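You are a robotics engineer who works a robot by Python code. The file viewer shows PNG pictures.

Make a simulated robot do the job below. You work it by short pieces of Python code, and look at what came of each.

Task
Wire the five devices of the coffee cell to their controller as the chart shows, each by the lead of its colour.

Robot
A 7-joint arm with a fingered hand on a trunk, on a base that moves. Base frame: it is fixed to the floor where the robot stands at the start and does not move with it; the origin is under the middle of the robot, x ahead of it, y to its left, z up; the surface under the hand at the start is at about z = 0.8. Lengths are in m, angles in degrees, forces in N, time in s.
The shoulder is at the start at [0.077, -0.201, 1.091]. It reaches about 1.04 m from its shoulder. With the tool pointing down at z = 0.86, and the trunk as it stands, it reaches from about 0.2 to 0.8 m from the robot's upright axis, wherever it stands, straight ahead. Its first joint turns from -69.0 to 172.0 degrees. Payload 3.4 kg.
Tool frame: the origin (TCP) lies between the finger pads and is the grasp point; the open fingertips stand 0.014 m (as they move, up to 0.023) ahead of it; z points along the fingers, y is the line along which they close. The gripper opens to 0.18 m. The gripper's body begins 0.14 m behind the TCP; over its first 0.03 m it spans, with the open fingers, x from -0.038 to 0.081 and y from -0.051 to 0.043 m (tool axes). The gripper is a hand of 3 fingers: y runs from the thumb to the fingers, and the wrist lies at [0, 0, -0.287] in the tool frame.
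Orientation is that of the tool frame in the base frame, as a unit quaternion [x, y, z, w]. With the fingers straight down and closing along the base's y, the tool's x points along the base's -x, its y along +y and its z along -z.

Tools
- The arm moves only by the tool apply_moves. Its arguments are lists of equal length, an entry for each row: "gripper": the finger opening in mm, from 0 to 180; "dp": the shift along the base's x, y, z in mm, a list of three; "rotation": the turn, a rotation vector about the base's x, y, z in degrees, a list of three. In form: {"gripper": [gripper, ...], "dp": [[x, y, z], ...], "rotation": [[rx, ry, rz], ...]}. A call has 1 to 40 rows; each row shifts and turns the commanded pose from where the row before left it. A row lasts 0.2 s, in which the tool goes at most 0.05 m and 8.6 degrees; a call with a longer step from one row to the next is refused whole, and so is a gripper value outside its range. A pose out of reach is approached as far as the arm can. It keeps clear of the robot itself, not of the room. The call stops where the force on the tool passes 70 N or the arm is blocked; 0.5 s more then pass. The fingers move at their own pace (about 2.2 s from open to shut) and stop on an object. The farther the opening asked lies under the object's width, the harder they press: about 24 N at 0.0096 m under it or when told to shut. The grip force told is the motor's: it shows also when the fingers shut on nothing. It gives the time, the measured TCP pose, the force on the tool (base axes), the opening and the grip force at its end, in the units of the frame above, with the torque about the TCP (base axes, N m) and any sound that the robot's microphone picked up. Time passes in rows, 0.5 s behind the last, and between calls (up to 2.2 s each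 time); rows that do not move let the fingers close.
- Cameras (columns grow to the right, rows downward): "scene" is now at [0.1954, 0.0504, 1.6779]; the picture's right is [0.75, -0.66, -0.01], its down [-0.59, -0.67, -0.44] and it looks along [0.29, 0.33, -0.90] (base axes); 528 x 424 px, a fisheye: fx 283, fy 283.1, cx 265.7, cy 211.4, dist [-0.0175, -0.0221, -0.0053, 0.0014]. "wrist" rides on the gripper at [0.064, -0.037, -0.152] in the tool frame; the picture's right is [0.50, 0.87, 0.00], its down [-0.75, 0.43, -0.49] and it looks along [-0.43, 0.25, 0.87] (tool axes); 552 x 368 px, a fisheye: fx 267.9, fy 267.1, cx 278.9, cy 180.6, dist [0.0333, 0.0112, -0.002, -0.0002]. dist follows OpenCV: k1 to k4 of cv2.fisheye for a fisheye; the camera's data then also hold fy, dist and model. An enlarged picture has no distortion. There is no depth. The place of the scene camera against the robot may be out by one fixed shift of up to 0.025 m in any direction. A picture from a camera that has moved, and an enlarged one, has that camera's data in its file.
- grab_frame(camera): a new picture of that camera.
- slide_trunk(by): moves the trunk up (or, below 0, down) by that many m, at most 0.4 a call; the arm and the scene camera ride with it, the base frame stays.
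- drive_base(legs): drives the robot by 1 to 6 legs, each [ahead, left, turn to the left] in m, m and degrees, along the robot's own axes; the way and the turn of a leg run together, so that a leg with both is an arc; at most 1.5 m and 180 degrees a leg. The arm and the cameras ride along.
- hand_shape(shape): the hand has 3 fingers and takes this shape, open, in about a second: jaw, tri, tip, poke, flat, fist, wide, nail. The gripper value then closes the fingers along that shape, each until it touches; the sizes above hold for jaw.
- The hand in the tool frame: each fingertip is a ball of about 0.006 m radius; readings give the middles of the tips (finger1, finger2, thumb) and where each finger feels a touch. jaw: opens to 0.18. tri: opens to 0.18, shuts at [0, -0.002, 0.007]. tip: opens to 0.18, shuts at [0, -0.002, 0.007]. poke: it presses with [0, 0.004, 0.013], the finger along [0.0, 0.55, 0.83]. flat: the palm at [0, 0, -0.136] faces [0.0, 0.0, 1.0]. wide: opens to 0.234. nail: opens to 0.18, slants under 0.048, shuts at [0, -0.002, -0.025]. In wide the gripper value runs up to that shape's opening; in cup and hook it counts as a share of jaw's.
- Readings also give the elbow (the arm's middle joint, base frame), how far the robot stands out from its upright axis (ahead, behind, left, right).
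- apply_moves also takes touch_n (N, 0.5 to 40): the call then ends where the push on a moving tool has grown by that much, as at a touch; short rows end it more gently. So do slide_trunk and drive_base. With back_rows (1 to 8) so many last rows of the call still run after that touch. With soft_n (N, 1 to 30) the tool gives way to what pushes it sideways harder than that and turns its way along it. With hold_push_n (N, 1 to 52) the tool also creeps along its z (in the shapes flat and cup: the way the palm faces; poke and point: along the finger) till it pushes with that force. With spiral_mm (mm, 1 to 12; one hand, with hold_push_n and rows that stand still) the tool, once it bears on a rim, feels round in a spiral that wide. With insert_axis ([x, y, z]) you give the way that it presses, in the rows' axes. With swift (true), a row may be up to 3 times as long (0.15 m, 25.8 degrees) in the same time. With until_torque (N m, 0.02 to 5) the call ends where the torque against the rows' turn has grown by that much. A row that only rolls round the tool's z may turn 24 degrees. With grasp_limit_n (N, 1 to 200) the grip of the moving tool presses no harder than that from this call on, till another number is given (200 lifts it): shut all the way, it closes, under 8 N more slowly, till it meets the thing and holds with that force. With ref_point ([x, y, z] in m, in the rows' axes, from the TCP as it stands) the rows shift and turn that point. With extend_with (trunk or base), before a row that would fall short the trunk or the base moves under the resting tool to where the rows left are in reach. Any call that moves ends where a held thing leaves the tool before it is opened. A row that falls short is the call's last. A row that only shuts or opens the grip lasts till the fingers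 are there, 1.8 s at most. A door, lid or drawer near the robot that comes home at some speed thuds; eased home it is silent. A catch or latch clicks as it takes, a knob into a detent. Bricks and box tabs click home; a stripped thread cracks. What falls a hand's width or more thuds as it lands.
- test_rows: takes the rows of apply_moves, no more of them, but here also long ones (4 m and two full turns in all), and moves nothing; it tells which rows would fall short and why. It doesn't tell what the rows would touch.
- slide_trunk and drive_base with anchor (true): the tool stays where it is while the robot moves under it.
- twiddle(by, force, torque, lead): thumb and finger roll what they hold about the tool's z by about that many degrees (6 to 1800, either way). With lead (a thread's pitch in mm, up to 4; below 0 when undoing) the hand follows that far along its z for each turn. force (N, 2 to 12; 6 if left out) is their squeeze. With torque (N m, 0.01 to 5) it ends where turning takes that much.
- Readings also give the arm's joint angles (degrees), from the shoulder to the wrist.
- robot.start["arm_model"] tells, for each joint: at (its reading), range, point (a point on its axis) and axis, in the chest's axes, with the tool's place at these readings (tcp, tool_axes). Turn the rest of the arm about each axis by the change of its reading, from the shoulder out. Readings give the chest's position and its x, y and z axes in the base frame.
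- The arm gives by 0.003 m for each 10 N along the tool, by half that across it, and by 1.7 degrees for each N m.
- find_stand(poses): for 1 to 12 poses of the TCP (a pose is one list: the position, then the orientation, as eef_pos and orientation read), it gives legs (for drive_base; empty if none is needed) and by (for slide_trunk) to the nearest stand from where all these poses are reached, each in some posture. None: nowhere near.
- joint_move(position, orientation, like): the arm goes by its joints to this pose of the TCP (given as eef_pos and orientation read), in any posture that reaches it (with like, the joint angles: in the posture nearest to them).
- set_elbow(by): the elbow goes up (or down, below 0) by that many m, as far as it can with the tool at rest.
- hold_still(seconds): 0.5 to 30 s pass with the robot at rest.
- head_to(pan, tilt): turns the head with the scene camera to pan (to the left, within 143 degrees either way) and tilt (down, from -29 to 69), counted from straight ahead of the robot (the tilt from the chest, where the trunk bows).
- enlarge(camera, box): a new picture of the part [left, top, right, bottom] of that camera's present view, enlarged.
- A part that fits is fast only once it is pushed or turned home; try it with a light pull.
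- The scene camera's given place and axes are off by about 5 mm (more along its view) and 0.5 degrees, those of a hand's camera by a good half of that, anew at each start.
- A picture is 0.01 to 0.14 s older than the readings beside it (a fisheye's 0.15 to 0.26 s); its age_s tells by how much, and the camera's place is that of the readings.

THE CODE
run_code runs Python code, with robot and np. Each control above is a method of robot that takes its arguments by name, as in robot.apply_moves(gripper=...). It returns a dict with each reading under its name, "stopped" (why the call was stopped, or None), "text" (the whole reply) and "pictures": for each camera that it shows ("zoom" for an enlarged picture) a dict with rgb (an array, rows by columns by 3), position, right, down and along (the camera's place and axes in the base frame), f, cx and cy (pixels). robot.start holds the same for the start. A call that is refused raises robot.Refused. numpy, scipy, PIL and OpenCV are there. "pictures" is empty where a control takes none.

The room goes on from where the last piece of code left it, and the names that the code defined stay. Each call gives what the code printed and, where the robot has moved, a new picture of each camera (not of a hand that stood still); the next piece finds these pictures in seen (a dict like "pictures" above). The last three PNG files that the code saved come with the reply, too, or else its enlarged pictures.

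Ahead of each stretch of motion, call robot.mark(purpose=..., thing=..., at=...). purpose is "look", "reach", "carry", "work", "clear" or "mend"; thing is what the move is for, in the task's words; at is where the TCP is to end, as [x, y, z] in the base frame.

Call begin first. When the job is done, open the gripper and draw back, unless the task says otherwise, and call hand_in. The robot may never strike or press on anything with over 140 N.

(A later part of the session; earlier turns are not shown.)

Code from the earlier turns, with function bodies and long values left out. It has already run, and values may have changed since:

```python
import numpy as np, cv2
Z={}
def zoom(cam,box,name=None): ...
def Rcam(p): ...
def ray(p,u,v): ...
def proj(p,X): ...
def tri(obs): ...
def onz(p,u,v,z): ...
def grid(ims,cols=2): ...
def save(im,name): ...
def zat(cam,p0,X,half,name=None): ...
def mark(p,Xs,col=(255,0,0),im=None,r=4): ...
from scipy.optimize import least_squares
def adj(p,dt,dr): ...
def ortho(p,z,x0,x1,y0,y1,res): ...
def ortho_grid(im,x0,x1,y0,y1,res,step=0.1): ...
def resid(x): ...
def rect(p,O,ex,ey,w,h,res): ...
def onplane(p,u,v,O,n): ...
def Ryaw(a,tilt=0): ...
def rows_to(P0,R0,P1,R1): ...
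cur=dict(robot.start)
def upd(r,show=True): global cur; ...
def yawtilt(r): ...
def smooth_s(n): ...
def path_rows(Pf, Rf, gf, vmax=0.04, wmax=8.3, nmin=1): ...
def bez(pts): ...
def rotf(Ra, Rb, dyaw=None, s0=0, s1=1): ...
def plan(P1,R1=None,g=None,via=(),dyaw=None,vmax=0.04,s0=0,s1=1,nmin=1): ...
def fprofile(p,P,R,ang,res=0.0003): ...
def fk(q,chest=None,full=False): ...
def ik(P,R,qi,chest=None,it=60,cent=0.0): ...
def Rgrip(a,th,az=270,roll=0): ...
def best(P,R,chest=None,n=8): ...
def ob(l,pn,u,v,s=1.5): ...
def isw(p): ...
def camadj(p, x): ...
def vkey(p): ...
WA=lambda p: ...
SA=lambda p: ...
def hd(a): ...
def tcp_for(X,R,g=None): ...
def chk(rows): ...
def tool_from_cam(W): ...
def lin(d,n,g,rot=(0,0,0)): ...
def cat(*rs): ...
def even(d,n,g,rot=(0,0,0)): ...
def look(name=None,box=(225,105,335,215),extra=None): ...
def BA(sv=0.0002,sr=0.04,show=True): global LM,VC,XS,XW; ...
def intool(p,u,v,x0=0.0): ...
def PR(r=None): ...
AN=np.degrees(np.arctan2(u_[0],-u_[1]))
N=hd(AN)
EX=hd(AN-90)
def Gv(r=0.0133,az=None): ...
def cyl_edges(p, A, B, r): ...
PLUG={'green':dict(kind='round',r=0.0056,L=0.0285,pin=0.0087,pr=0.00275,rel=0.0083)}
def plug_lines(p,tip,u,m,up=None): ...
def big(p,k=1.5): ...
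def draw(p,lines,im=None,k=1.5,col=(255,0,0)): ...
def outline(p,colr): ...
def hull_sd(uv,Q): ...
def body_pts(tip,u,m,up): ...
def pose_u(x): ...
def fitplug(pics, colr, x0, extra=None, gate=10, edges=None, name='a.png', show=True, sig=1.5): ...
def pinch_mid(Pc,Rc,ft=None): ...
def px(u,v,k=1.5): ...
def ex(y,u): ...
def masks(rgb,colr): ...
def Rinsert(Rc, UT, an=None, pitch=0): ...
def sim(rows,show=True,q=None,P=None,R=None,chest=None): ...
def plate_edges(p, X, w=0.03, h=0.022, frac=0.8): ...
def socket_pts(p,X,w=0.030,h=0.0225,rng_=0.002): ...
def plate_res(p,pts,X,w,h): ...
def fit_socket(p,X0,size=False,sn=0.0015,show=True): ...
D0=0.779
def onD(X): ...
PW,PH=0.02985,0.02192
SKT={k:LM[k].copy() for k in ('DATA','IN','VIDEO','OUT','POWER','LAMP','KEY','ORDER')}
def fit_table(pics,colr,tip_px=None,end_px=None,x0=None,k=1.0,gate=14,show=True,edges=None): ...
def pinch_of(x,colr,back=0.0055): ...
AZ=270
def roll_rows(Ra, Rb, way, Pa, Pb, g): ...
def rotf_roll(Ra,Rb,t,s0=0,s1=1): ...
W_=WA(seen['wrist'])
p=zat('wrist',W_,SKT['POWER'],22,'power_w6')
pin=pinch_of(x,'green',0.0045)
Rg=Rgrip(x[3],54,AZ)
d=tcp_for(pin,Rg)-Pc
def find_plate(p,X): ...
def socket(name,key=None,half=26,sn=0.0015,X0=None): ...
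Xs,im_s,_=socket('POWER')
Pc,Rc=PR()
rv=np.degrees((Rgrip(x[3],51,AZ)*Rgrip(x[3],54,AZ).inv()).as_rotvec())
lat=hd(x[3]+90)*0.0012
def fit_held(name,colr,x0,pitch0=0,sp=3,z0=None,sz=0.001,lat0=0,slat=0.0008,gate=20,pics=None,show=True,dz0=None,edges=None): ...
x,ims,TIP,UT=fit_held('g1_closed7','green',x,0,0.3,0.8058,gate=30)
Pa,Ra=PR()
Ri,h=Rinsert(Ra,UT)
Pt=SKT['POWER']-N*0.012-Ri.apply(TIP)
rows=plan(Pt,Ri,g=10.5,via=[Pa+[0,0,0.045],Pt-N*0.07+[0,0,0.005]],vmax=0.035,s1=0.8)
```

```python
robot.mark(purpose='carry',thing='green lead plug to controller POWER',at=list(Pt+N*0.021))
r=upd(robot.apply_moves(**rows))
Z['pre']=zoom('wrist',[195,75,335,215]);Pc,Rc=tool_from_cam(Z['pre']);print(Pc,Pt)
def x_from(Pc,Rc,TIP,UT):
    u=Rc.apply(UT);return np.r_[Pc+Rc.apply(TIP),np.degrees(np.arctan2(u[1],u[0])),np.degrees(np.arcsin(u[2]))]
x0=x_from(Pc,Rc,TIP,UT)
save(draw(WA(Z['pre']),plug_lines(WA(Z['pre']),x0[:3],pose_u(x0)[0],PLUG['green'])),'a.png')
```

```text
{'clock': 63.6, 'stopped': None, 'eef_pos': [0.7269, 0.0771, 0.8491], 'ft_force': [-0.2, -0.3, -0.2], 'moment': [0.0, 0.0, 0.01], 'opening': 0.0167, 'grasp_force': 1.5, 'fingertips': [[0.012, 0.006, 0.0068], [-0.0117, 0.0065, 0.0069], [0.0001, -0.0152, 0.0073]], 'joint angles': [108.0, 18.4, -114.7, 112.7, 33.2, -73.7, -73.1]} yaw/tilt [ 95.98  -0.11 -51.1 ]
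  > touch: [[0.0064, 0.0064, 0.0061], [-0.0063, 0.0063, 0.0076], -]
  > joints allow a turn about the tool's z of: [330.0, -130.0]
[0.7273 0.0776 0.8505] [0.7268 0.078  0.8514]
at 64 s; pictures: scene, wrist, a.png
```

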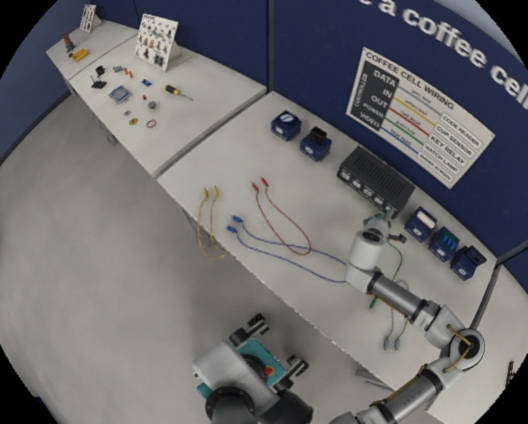

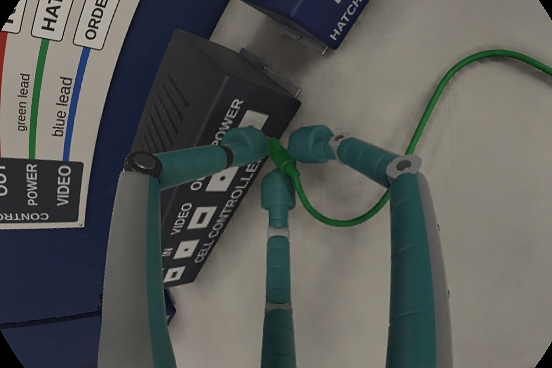

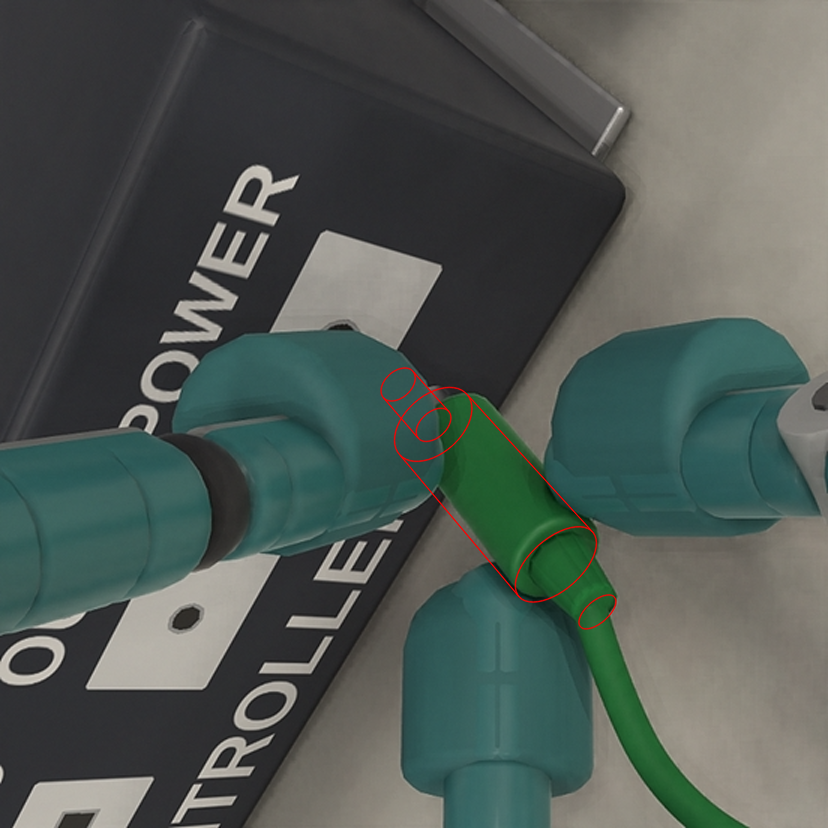

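```python
def fit_plates(p,X0,offs,sn=0.002,show=True,find=None):
    # several plates in a row; offs = their places along the row from X0
    X=np.array(X0,float)
    for rg in (0.005,0.0025,0.0012):
        PT_=[socket_pts(p,X+EX*o,PW,PH,rg) for o in offs]
        def res(y):
            o_=[]
            for o,pts in zip(offs,PT_):
                if len(pts): o_+=list(plate_res(p,pts,y[:3]+EX*o*y[3],PW,PH)/0.0001)
            return np.r_[o_,(y[:3]-X0)@N/sn,(y[3]-1)/0.004,(y[:3]-X0)/0.01]
        s=least_squares(res,np.r_[X,1],x_scale=[.001,.001,.001,.01],loss='cauchy');X=s.x[:3]
    if show: print('socket',X,'n',round(X@N,4),'spacing',round(s.x[3],4),'pts',[list(np.bincount(q[:,0].astype(int),minlength=4)) if len(q) else 0 for q in PT_],'med mm',round(np.median(np.abs(s.fun[:-5]))*0.1,3))
    return X,PT_
def plate_lines(X): return [np.array([X+EX*PW/2*i+np.array([0,0,PH/2*j]) for i,j in((1,1),(1,-1),(-1,-1),(-1,1),(1,1))])]
def fit_held(name,colr,x0,pitch0=0,sp=3,z0=None,sz=0.001,lat0=0,slat=0.0008,gate=20,pics=None,show=True,dz0=None,edges=None,yaw0=0,syaw=1.5):
    p=WA(Z[name]);Pc,Rc=tool_from_cam(Z[name]);M,pl=pinch_mid(Pc,Rc)
    pl=Rc.apply([1,0,0]) if AZ==270 else pl
    if AZ==270: M=M-pl*((M-Pc)@pl)
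    def ex(y,u):
        d=M-y[:3];d=d-u*(d@u)
        return [(d@pl-lat0)/slat,(y[4]-pitch0)/sp,(np.degrees(u@pl)-yaw0)/syaw]+([(y[2]-z0)/sz] if z0 else [])+([(d[2]-dz0)/0.001] if dz0 is not None else [])
    x,ims=fitplug([p]+(pics or []),colr,x0,ex,gate=gate,show=show,edges=edges)
    u,up=pose_u(x);d=M-x[:3]
    if show: print(' TIP',Rc.inv().apply(x[:3]-Pc)*1000,'U',Rc.inv().apply(u),'pinch behind tip',round(-(d@u)*1000,1),'above axis',round((d-u*(d@u))[2]*1000,1),'lat',round((d-u*(d@u))@pl*1000,1))
    return x,ims,Rc.inv().apply(x[:3]-Pc),Rc.inv().apply(u)
p=WA(Z['pre'])
x,ims,TIP,UT=fit_held('pre','green',x0,0,8,dz0=0.0013,gate=20,yaw0=0.5)
Xs,PT_=fit_plates(p,SKT['POWER'],[0,-0.0497])
im=draw(p,plate_lines(Xs)+plate_lines(Xs-EX*0.0497),ims[0],col=(0,120,255));save(im,'a.png')
d=Xs-x[:3];print('to go: fwd,right,up',d@N*1000,d@EX*1000,d[2]*1000)
```

```text
fit [ 0.7636  0.0813  0.8365  5.9774 -5.8075] sd [0.0006 0.0005 0.0009 0.8563 1.359 ] n [135] extra [-0.2 -0.7 -0.2 -0.1]
 TIP [  0.2727 -11.9804  37.1546] U [ 0.0023 -0.5451  0.8384] pinch behind tip 35.3 above axis 1.2 lat -0.2
socket [0.7761 0.0847 0.8423] n 0.7807 spacing 0.996 pts [[np.int64(15), np.int64(0), np.int64(8), np.int64(7)], [np.int64(0), np.int64(15), np.int64(9), np.int64(15)]] med mm 0.025
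to go: fwd,right,up 12.819252595203777 -2.2129057799576093 5.811740674583121
at 64 s; pictures: a.png
```

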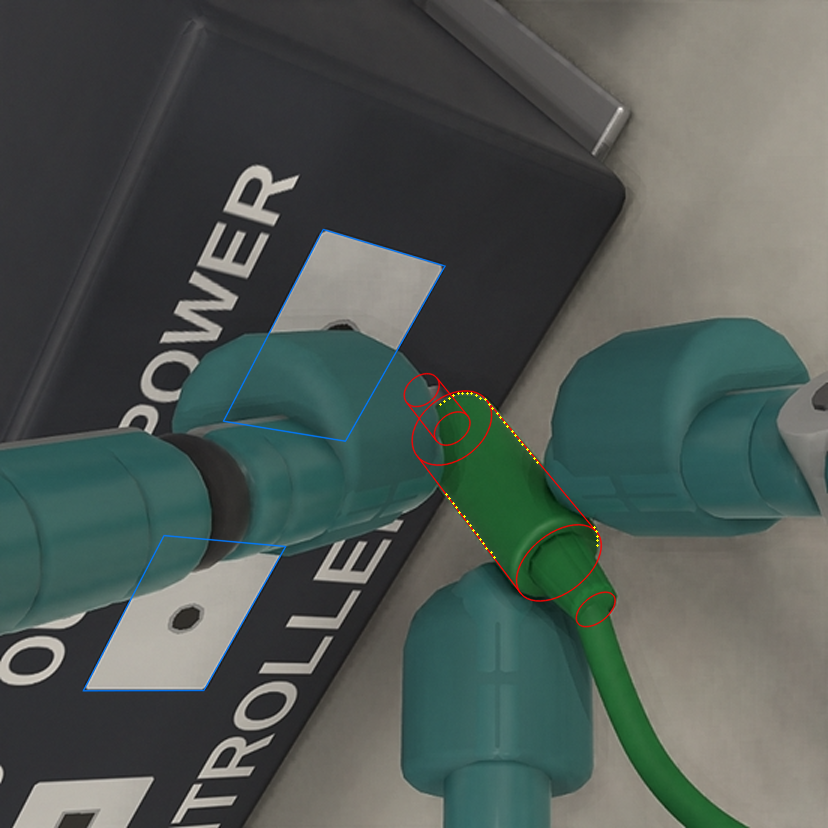

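```python
def align_rows(name,TIP,UT,Xs,gap,g,n=3,pitch=0):
    Pc,Rc=tool_from_cam(Z[name]);Ri,h=Rinsert(Rc,UT,pitch=pitch);Pt=Xs-N*gap-Ri.apply(TIP)
    rv=np.degrees((Ri*Rc.inv()).as_rotvec());n=max(n,int(np.ceil(np.linalg.norm(rv)/5)))
    return even(Pt-Pc,n,g,rv)
def measure(colr,sock,offs,name='pre',box=(195,75,335,215),sp=6,dz0=0.0013,**kw):
    global TIP,UT,Xs,x
    Z[name]=zoom('wrist',box);Pc,Rc=tool_from_cam(Z[name]);p=WA(Z[name]);x0=x_from(Pc,Rc,TIP,UT)
    x,ims,TIP,UT=fit_held(name,colr,x0,x0[4],sp,dz0=dz0,gate=20,**kw)
    Xs,PT_=fit_plates(p,SKT[sock],offs)
    im=ims[0]
    for o in offs: im=draw(p,plate_lines(Xs+EX*o),im,col=(0,120,255))
    d=Xs-x[:3];print('to go: fwd,right,up',np.round([d@N*1000,d@EX*1000,d[2]*1000],2),'yaw err',round(x[3]-AN,1),'pitch',round(x[4],1))
    save(im,'a.png');return d
robot.mark(purpose='work',thing='plug the green lead into controller POWER',at=list(Pt+N*0.021))
r=upd(robot.apply_moves(**align_rows('pre',TIP,UT,Xs,0.004,10.5)))
d=measure('green','POWER',[0,-0.0495])
```

```text
{'clock': 64.9, 'stopped': None, 'eef_pos': [0.7351, 0.0821, 0.8516], 'ft_force': [0.5, -0.2, 0.0], 'moment': [0.02, 0.01, 0.0], 'opening': 0.0167, 'grasp_force': 1.4, 'fingertips': [[0.012, 0.006, 0.0068], [-0.0117, 0.0065, 0.0069], [0.0001, -0.0152, 0.0073]], 'joint angles': [106.3, 17.7, -116.6, 112.1, 24.9, -75.5, -69.6]} yaw/tilt [ 96.06   0.07 -57.12]
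  > touch: [[0.0059, 0.006, 0.0062], [-0.0055, 0.0059, 0.0071], -]
  > joints allow a turn about the tool's z of: [330.0, -130.0]
fit [ 0.7709  0.0842  0.8419  6.1891 -1.9414] sd [0.0008 0.0005 0.0008 0.8992 1.4023] n [135] extra [-0.6 -0.3 -0.1 -0.9]
 TIP [  0.4353 -11.2158  36.7655] U [-0.0017 -0.5148  0.8573] pinch behind tip 34.6 above axis 0.4 lat -0.5
socket [0.7755 0.0843 0.8409] n 0.7801 spacing 1.0005 pts [[np.int64(1), np.int64(0), np.int64(0), np.int64(2)], [np.int64(14), np.int64(15), np.int64(15), np.int64(15)]] med mm 0.015
to go: fwd,right,up [ 4.6   0.37 -1.03] yaw err 0.4 pitch -1.9
at 65 s; pictures: scene, wrist, a.png
```

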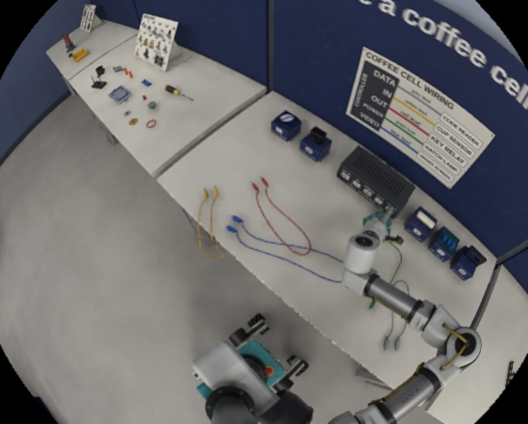

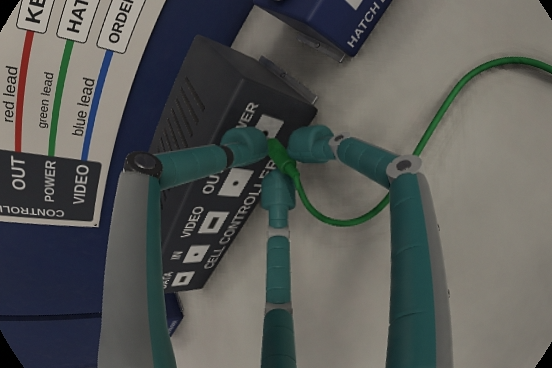

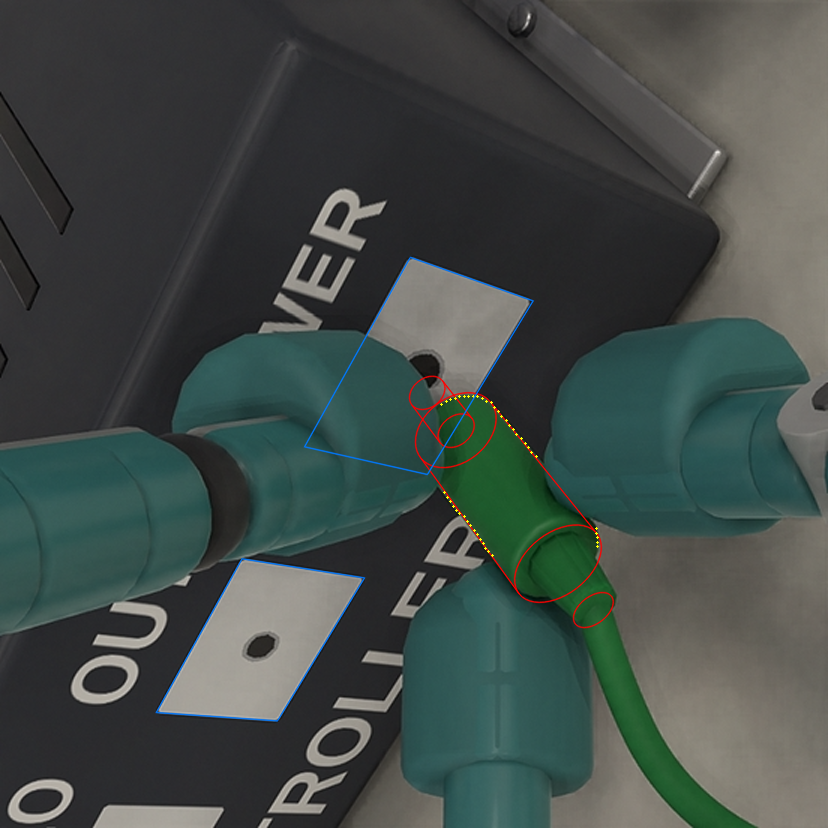

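```python
dd=EX*0.0003+np.array([0,0,-0.0005])
rows=cat(even(dd+N*0.003,1,10.5),even(N*0.011,4,10.5))
r=upd(robot.apply_moves(**rows,touch_n=2))
d=measure('green','POWER',[0,-0.0495],sp=10)
```

```text
{'clock': 68.3, 'stopped': None, 'eef_pos': [0.7493, 0.0822, 0.8523], 'ft_force': [0.5, -0.2, -0.4], 'moment': [0.02, 0.02, -0.01], 'opening': 0.0169, 'grasp_force': 1.0, 'fingertips': [[0.0115, 0.0061, 0.0073], [-0.0117, 0.0065, 0.0069], [0.0001, -0.0152, 0.0073]], 'joint angles': [106.2, 17.3, -116.4, 109.6, 25.3, -73.6, -70.7]} yaw/tilt [ 96.06   0.07 -57.12]
  > joints allow a turn about the tool's z of: [330.0, -130.0]
fit [ 0.7776  0.0855  0.8414 10.0362 -1.1194] sd [0.0008 0.0006 0.0008 0.9187 1.619 ] n [151] extra [-2.3  0.1 -2.6 -0.2]
 TIP [ 0.0488 -6.8113 30.3832] U [-0.0685 -0.5265  0.8474] pinch behind tip 26.6 above axis 1.1 lat -1.9
socket [0.7767 0.085  0.8417] n 0.7813 spacing 1.0 pts [0, [np.int64(12), np.int64(15), np.int64(15), np.int64(6)]] med mm 0.009
to go: fwd,right,up [-0.99  0.37  0.37] yaw err 4.3 pitch -1.1
at 68 s; pictures: scene, wrist, a.png
```

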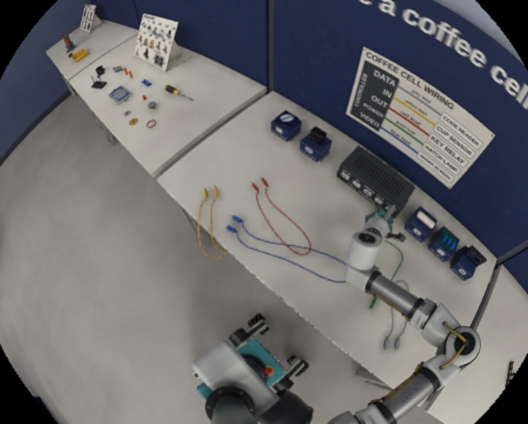

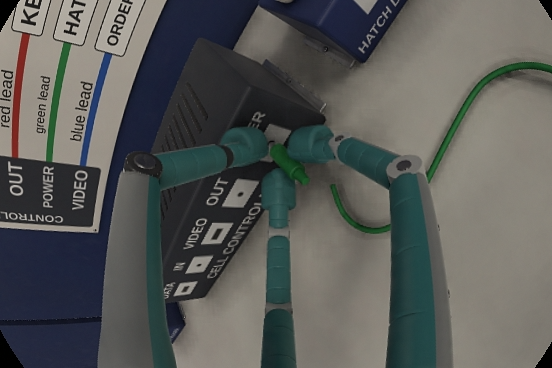

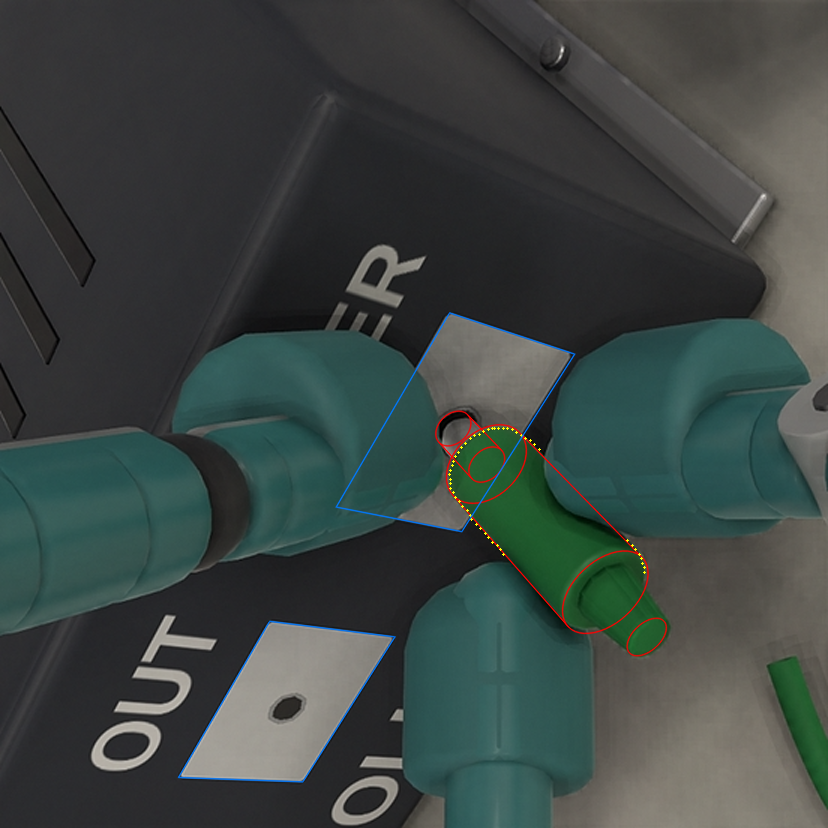

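```python
a_=zoom('wrist',[250,115,370,235],'dbg');b_=zat('scene',SA(seen['scene']),[0.73,0.06,0.83],24,'dbg_s')
save(grid([big(a_),big(b_)]),'a.png')
print(cur['text']);print(robot.grab_frame(camera='wrist')['text'])
```

```text
clock: 68.3
eef_pos: [0.7493, 0.0822, 0.8523]
orientation: [0.653, -0.587, 0.32, -0.355]
ft_force: [0.5, -0.2, -0.4]
moment: [0.02, 0.02, -0.01]
opening: 0.0169
grasp_force: 1.0
shape: tip
fingertips: [[0.0115, 0.0061, 0.0073], [-0.0117, 0.0065, 0.0069], [0.0001, -0.0152, 0.0073]]
joint angles: [106.2, 17.3, -116.4, 109.6, 25.3, -73.6, -70.7]
elbow: [0.4514, -0.2891, 1.1093]
joints allow a turn about the tool's z of: [330.0, -130.0]
trunk travel left (down, up): [-0.202, 0.341]
robot x, y, heading: [0.0007, 0.0027, -0.2]
stands out: [0.772, 0.256, 0.237, 0.363]
chest position: [0.0629, -0.0028, 1.093]
chest axes: [[0.9809, 0.0005, -0.1944], [0.0, 1.0, 0.0023], [0.1944, -0.0023, 0.9809]]
head pan, tilt: [48.8, 63.9]
taken
at 69 s; pictures: a.png
```

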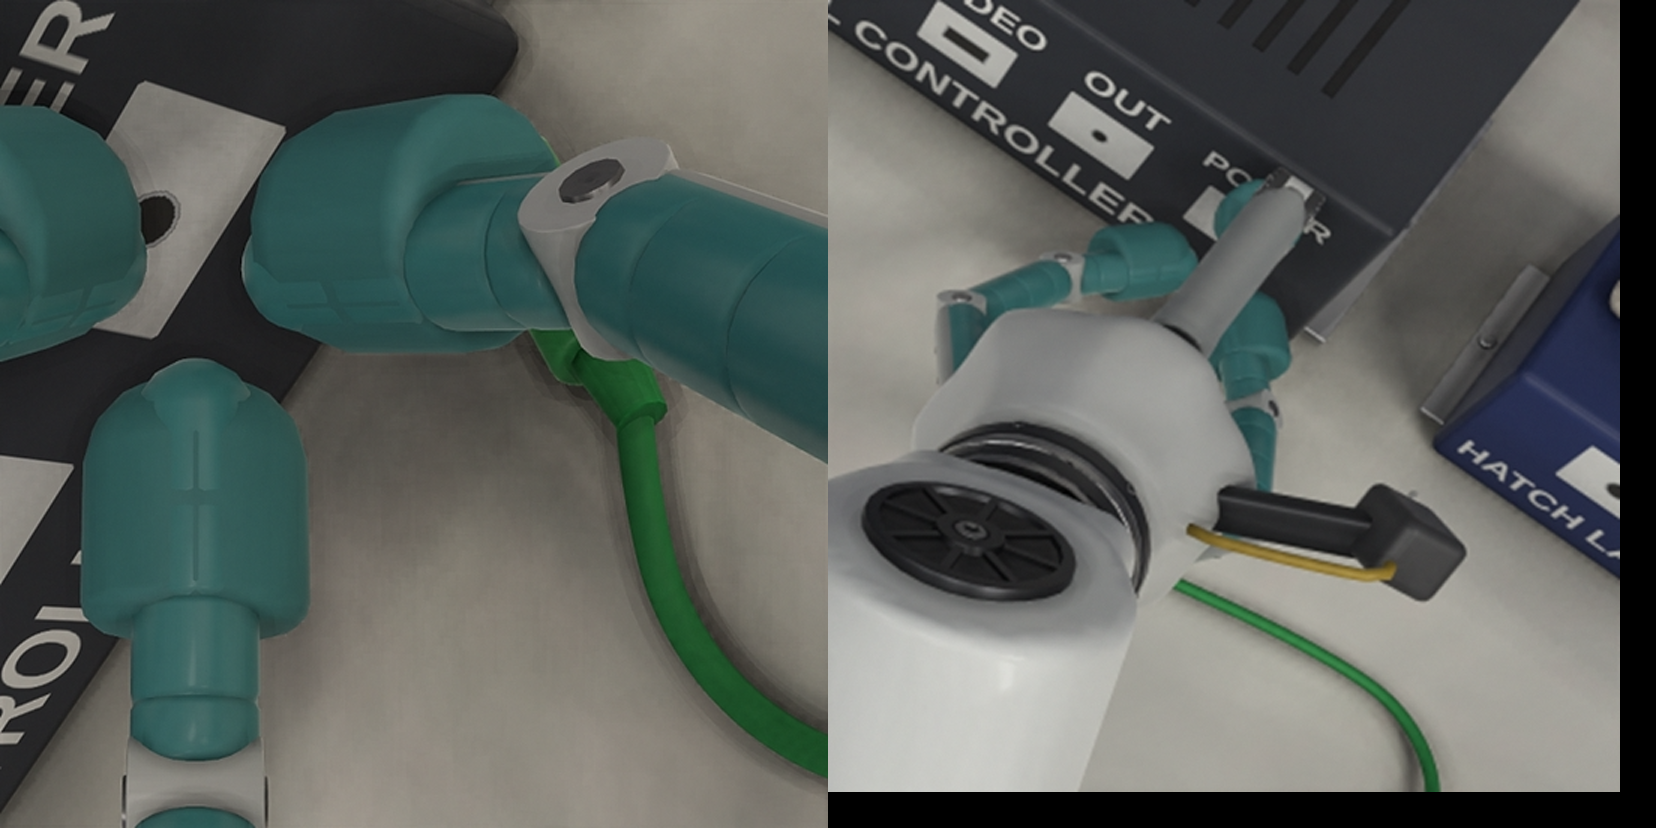

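```python
p=WA(Z['dbg']);e_=onz(p,*px(641,411),0.8058);b_=onz(p,*px(592,345),0.8058);print(e_,b_,np.degrees(np.arctan2(*(b_-e_)[1::-1])))
a=AN;pin=e_+hd(a)*0.017;print((D0-e_@N)*1000)
Rg=Rgrip(a,51,AZ);Pt=tcp_for(pin+[0,0,0.016],Rg)
robot.mark(purpose='mend',thing='green lead plug, grip again after it fell',at=list(tcp_for(pin,Rg)))
rows=plan(Pt,Rg,g=22,vmax=0.012,via=[PR()[0]-N*0.008])
r=upd(robot.apply_moves(**rows,grasp_limit_n=5))
print(PR()[0],Pt)
look('hov',box=(240,105,350,215))
```

```text
[0.7355 0.0673 0.8058] [0.7454 0.0671 0.8058] -1.1993671396632684
40.44678306411809
{'clock': 70.4, 'stopped': None, 'eef_pos': [0.7507, 0.0706, 0.8322], 'ft_force': [0.2, -0.1, 0.3], 'moment': [-0.04, 0.03, 0.03], 'opening': 0.0201, 'grasp_force': 0.1, 'fingertips': [[0.015, 0.0093, 0.0068], [-0.0145, 0.0088, 0.0074], [-0.0003, -0.0168, 0.0079]], 'joint angles': [106.2, 18.6, -115.4, 108.5, 31.8, -70.5, -74.2]} yaw/tilt [ 95.8   -0.29 -51.  ]
  > joints allow a turn about the tool's z of: [330.0, -120.0]
[0.7499 0.0693 0.8324] [0.7506 0.0688 0.8319]
at 70 s; pictures: scene, wrist, a.png
```

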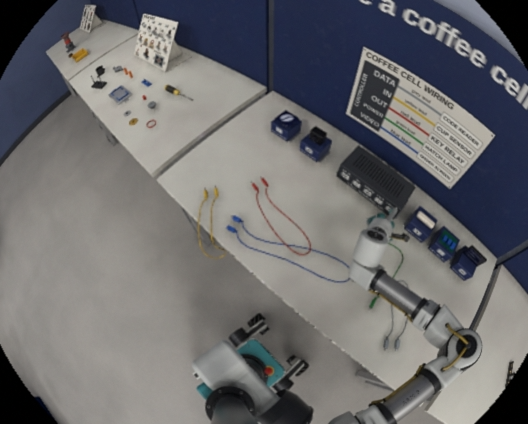

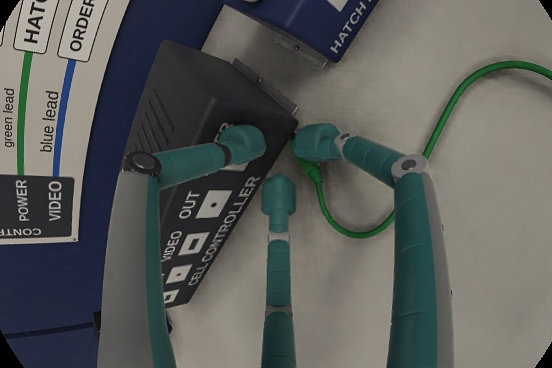

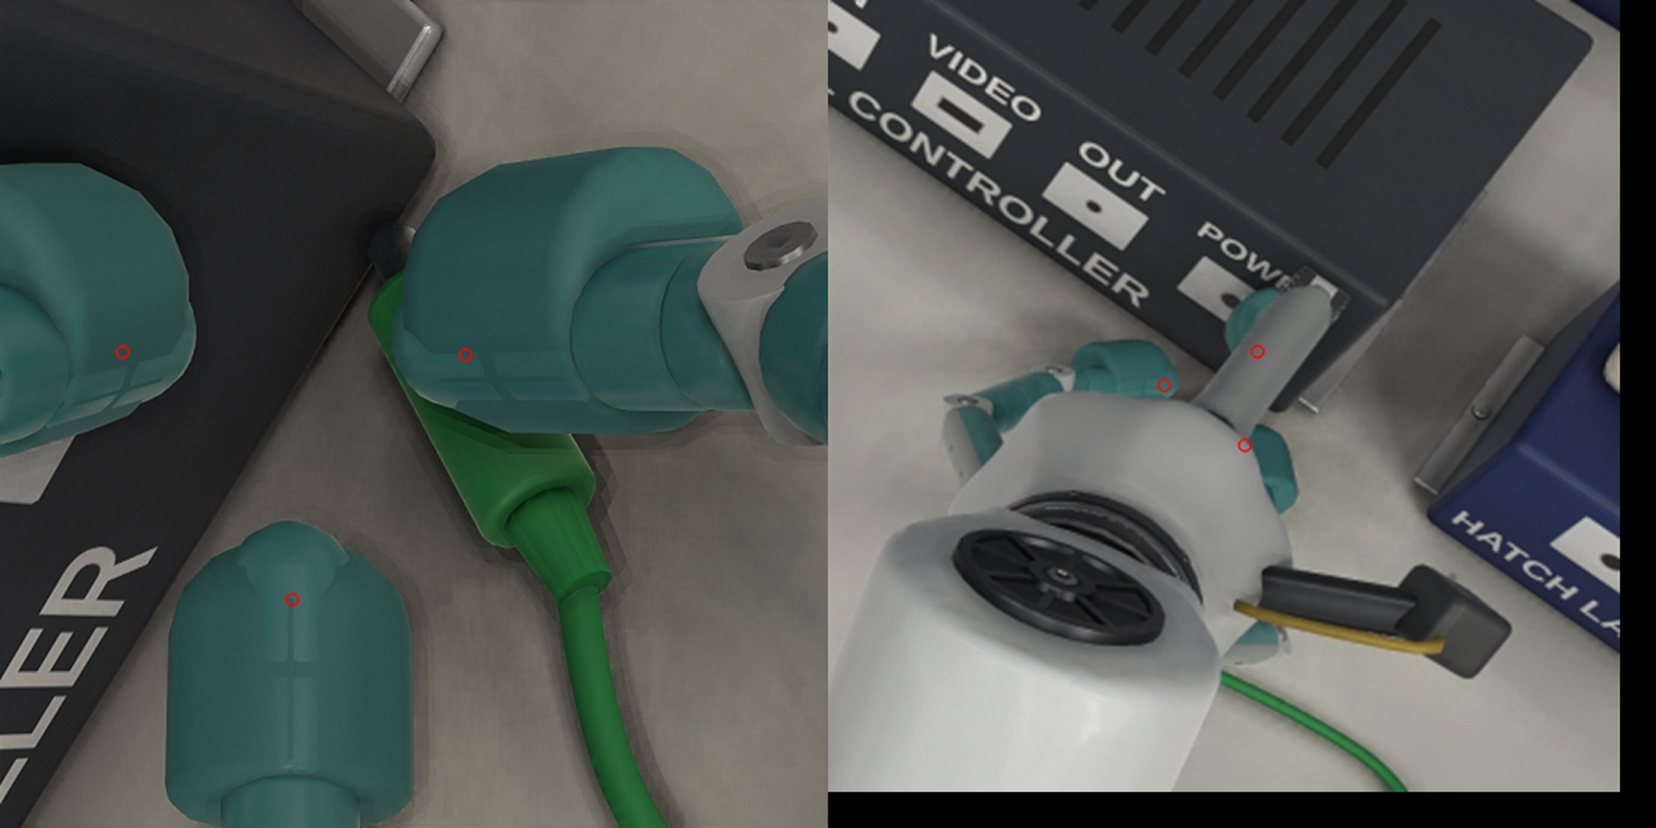

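```python
x,ims=fit_table([WA(Z['hov'])],'green',(390,240),(583,587),k=1.5,gate=20)
Xs,PT_=fit_plates(WA(zat('wrist',WA(seen['wrist']),SKT['OUT'],36,'sock')),SKT['OUT'],[0,-0.0495])
Pc,Rc=tool_from_cam(Z['hov']);pin=pinch_of(x,'green',0.0065);Rg=Rgrip(x[3],50,AZ)
print('tip to face',(Xs-x[:3])@N*1000,'pinch to face',(Xs-pin)@N*1000)
d=tcp_for(pin,Rg)-Pc;rv=np.degrees((Rg*Rc.inv()).as_rotvec());print(d,rv)
save(ims[0],'b.png')
if (Xs-pin)@N>0.028:
    rows=cat(even([d[0],d[1],-0.003],2,20,rv),even([0,0,-0.007],1,20),even([0,0,-0.01],5,20))
    r=upd(robot.apply_moves(**rows,touch_n=2.5))
    print(PR()[0],tcp_for(pin,Rg))
    look('down')
```

```text
fit [ 0.7789  0.0593  0.8056 -8.8837 -0.0054] sd [0.0003 0.0003 0.0003 0.3904 0.1001] n [205] extra [-0.6 -0.1]
socket [0.771  0.1351 0.8399] n 0.7807 spacing 1.0 pts [[np.int64(0), np.int64(0), np.int64(14), np.int64(14)], [np.int64(0), np.int64(0), np.int64(6), np.int64(9)]] med mm 0.014
tip to face -0.2785918674389062 pinch to face 29.32483125021411
[-0.0028 -0.005  -0.0167] [ -0.2117   1.0914 -14.5598]
{'clock': 72.5, 'stopped': "stopped in row 8: the force on the tool changed by as much as was asked; the commanded pose now lies on the row's line, as far along as the tool got", 'eef_pos': [0.7463, 0.0636, 0.8182], 'ft_force': [0.3, 0.5, 1.3], 'moment': [0.02, -0.01, -0.01], 'opening': 0.0185, 'grasp_force': 0.1, 'fingertips': [[0.0138, 0.008, 0.007], [-0.014, 0.0069, 0.0062], [-0.0005, -0.0162, 0.0082]], 'joint angles': [104.1, 11.4, -114.0, 102.9, 38.2, -82.3, -65.6]} yaw/tilt [ 81.33   0.   -49.75]
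  > touch: [[0.012, 0.011, 0.0135], [-0.0129, 0.0098, 0.0143], -]
  > joints allow a turn about the tool's z of: [310.0, -130.0]
  > stopped in row 8: the force on the tool changed by as much as was asked; the commanded pose now lies on the row's line, as far along as the tool got
[0.7496 0.0647 0.8172] [0.747  0.0643 0.8157]
at 73 s; pictures: scene, wrist, b.png, a.png
```

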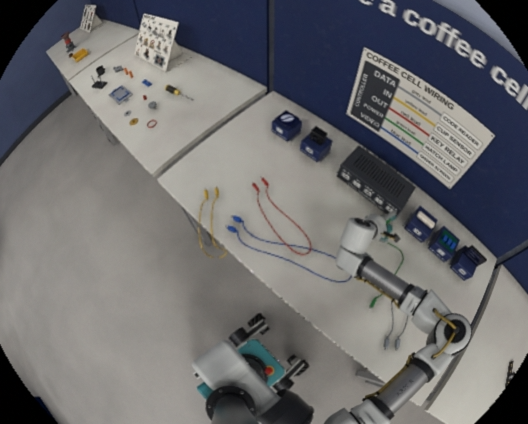

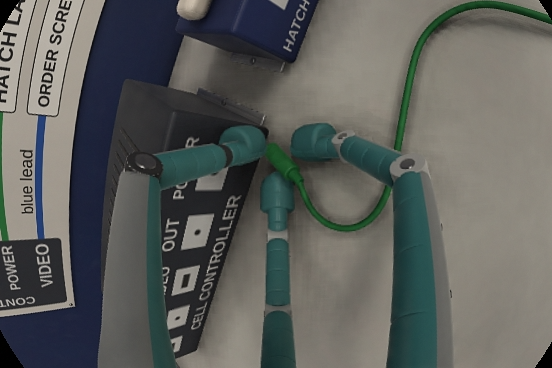

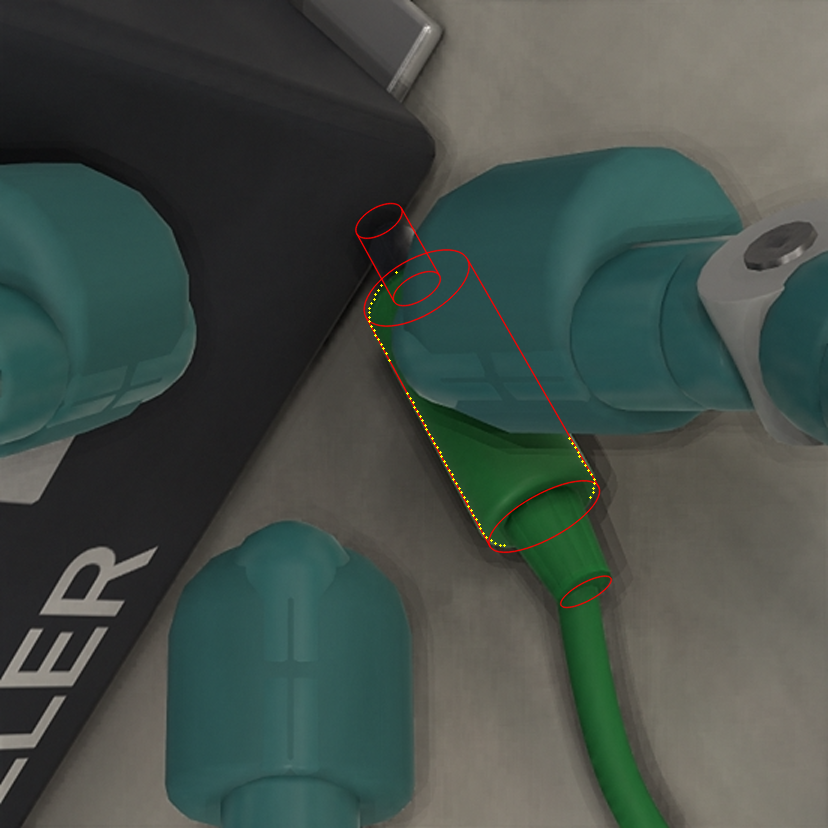

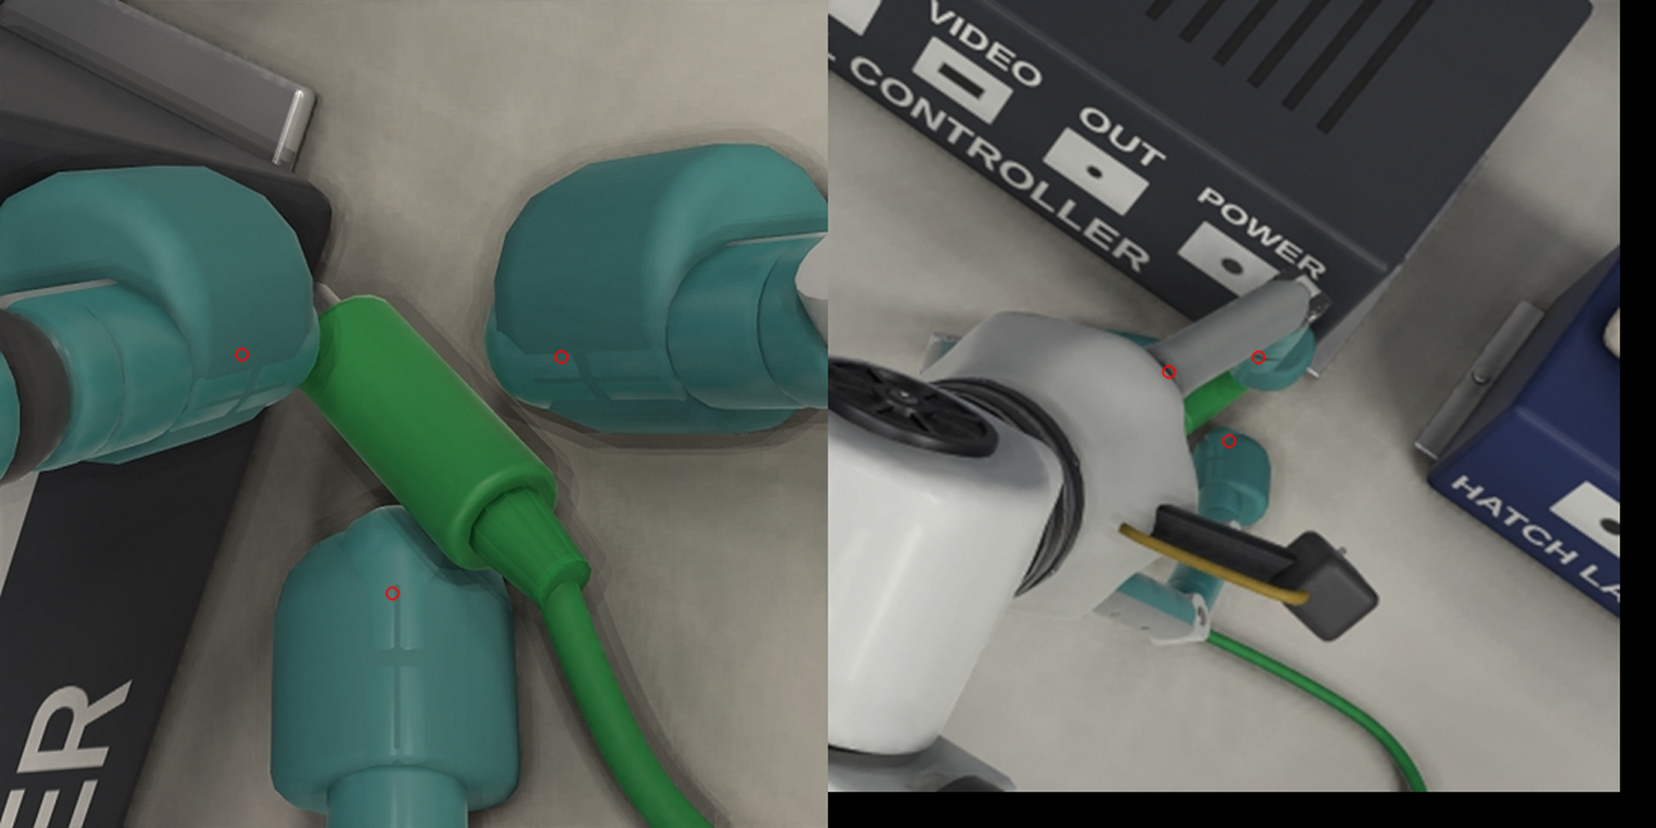

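```python
lat=hd(x[3]+90)*0.0006-hd(x[3])*0.001
r=upd(robot.apply_moves(gripper=[16,16,10],dp=[list((lat+[0,0,-0.001])*1000),[0,0,-0.6],[0,0,0]],rotation=[[0,0,0]]*3,grasp_limit_n=5))
print(PR()[0])
look('closed')
```

```text
{'clock': 73.8, 'stopped': None, 'eef_pos': [0.7469, 0.0644, 0.8163], 'ft_force': [-0.5, -0.4, 1.6], 'moment': [-0.02, -0.03, -0.04], 'opening': 0.0117, 'grasp_force': 4.6, 'fingertips': [[0.0111, 0.0045, 0.0065], [-0.0098, 0.0039, 0.0056], [0.0001, -0.0069, 0.0058]], 'joint angles': [104.0, 11.3, -114.1, 102.9, 38.1, -82.4, -65.5]} yaw/tilt [ 81.33   0.   -49.75]
  > touch: [[0.0064, 0.0038, 0.0055], [-0.0064, 0.0046, 0.0072], [0.0009, -0.0039, 0.0094]]
  > joints allow a turn about the tool's z of: [310.0, -130.0]
[0.7466 0.0651 0.8159]
at 74 s; pictures: scene, wrist, a.png
```

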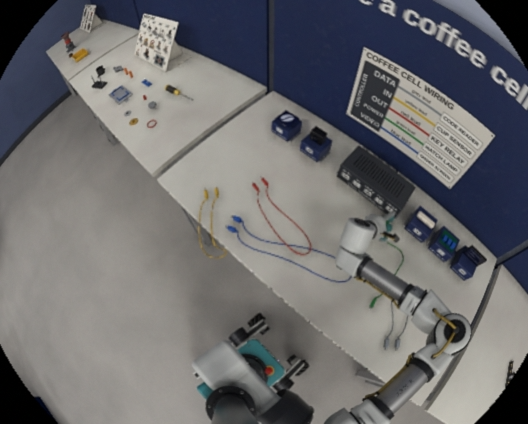

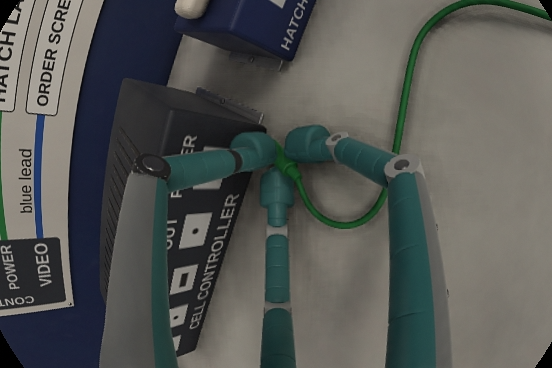

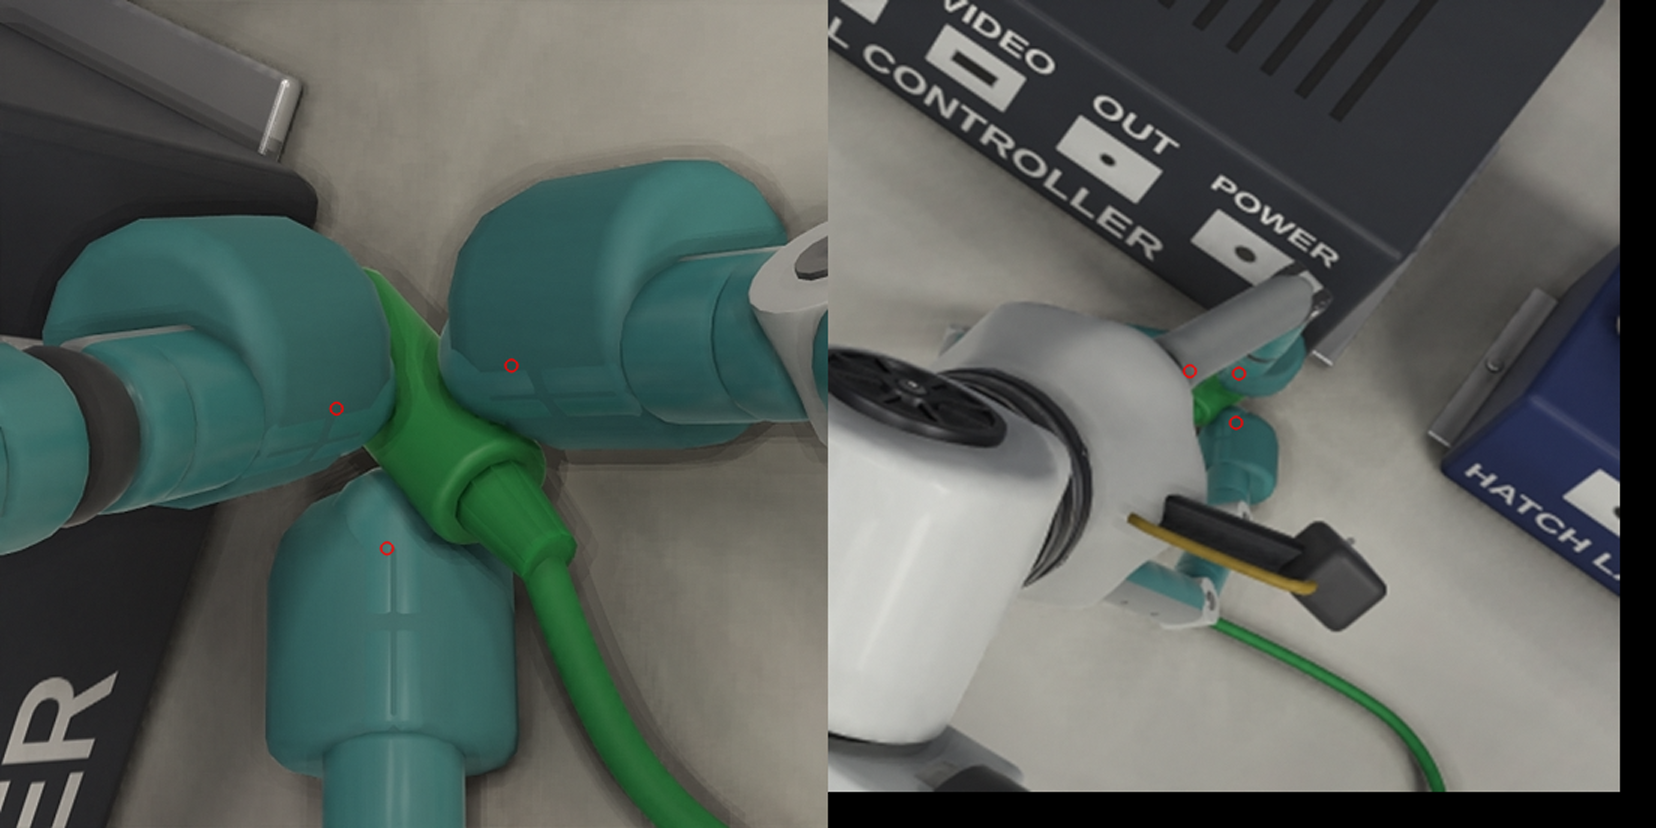

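```python
r=upd(robot.apply_moves(gripper=[10,10],dp=[[0,0,0]]*2,rotation=[[0,0,0]]*2,grasp_limit_n=2))
print(PR()[0])
look('closed')
```

```text
{'clock': 74.7, 'stopped': None, 'eef_pos': [0.747, 0.0644, 0.8163], 'ft_force': [0.3, 0.5, 0.7], 'moment': [0.0, 0.05, 0.03], 'opening': 0.0128, 'grasp_force': 2.5, 'fingertips': [[0.0107, 0.0057, 0.0067], [-0.0109, 0.0057, 0.0063], [-0.0003, -0.0092, 0.0063]], 'joint angles': [104.0, 11.3, -114.1, 102.9, 38.1, -82.4, -65.5]} yaw/tilt [ 81.33   0.   -49.75]
  > mean force: [0.0, 0.07, 0.28]
  > touch: [[0.0058, 0.0052, 0.0061], [-0.006, 0.0043, 0.0063], -]
  > joints allow a turn about the tool's z of: [310.0, -130.0]
[0.7467 0.0651 0.8159]
at 75 s; pictures: scene, wrist, a.png
```

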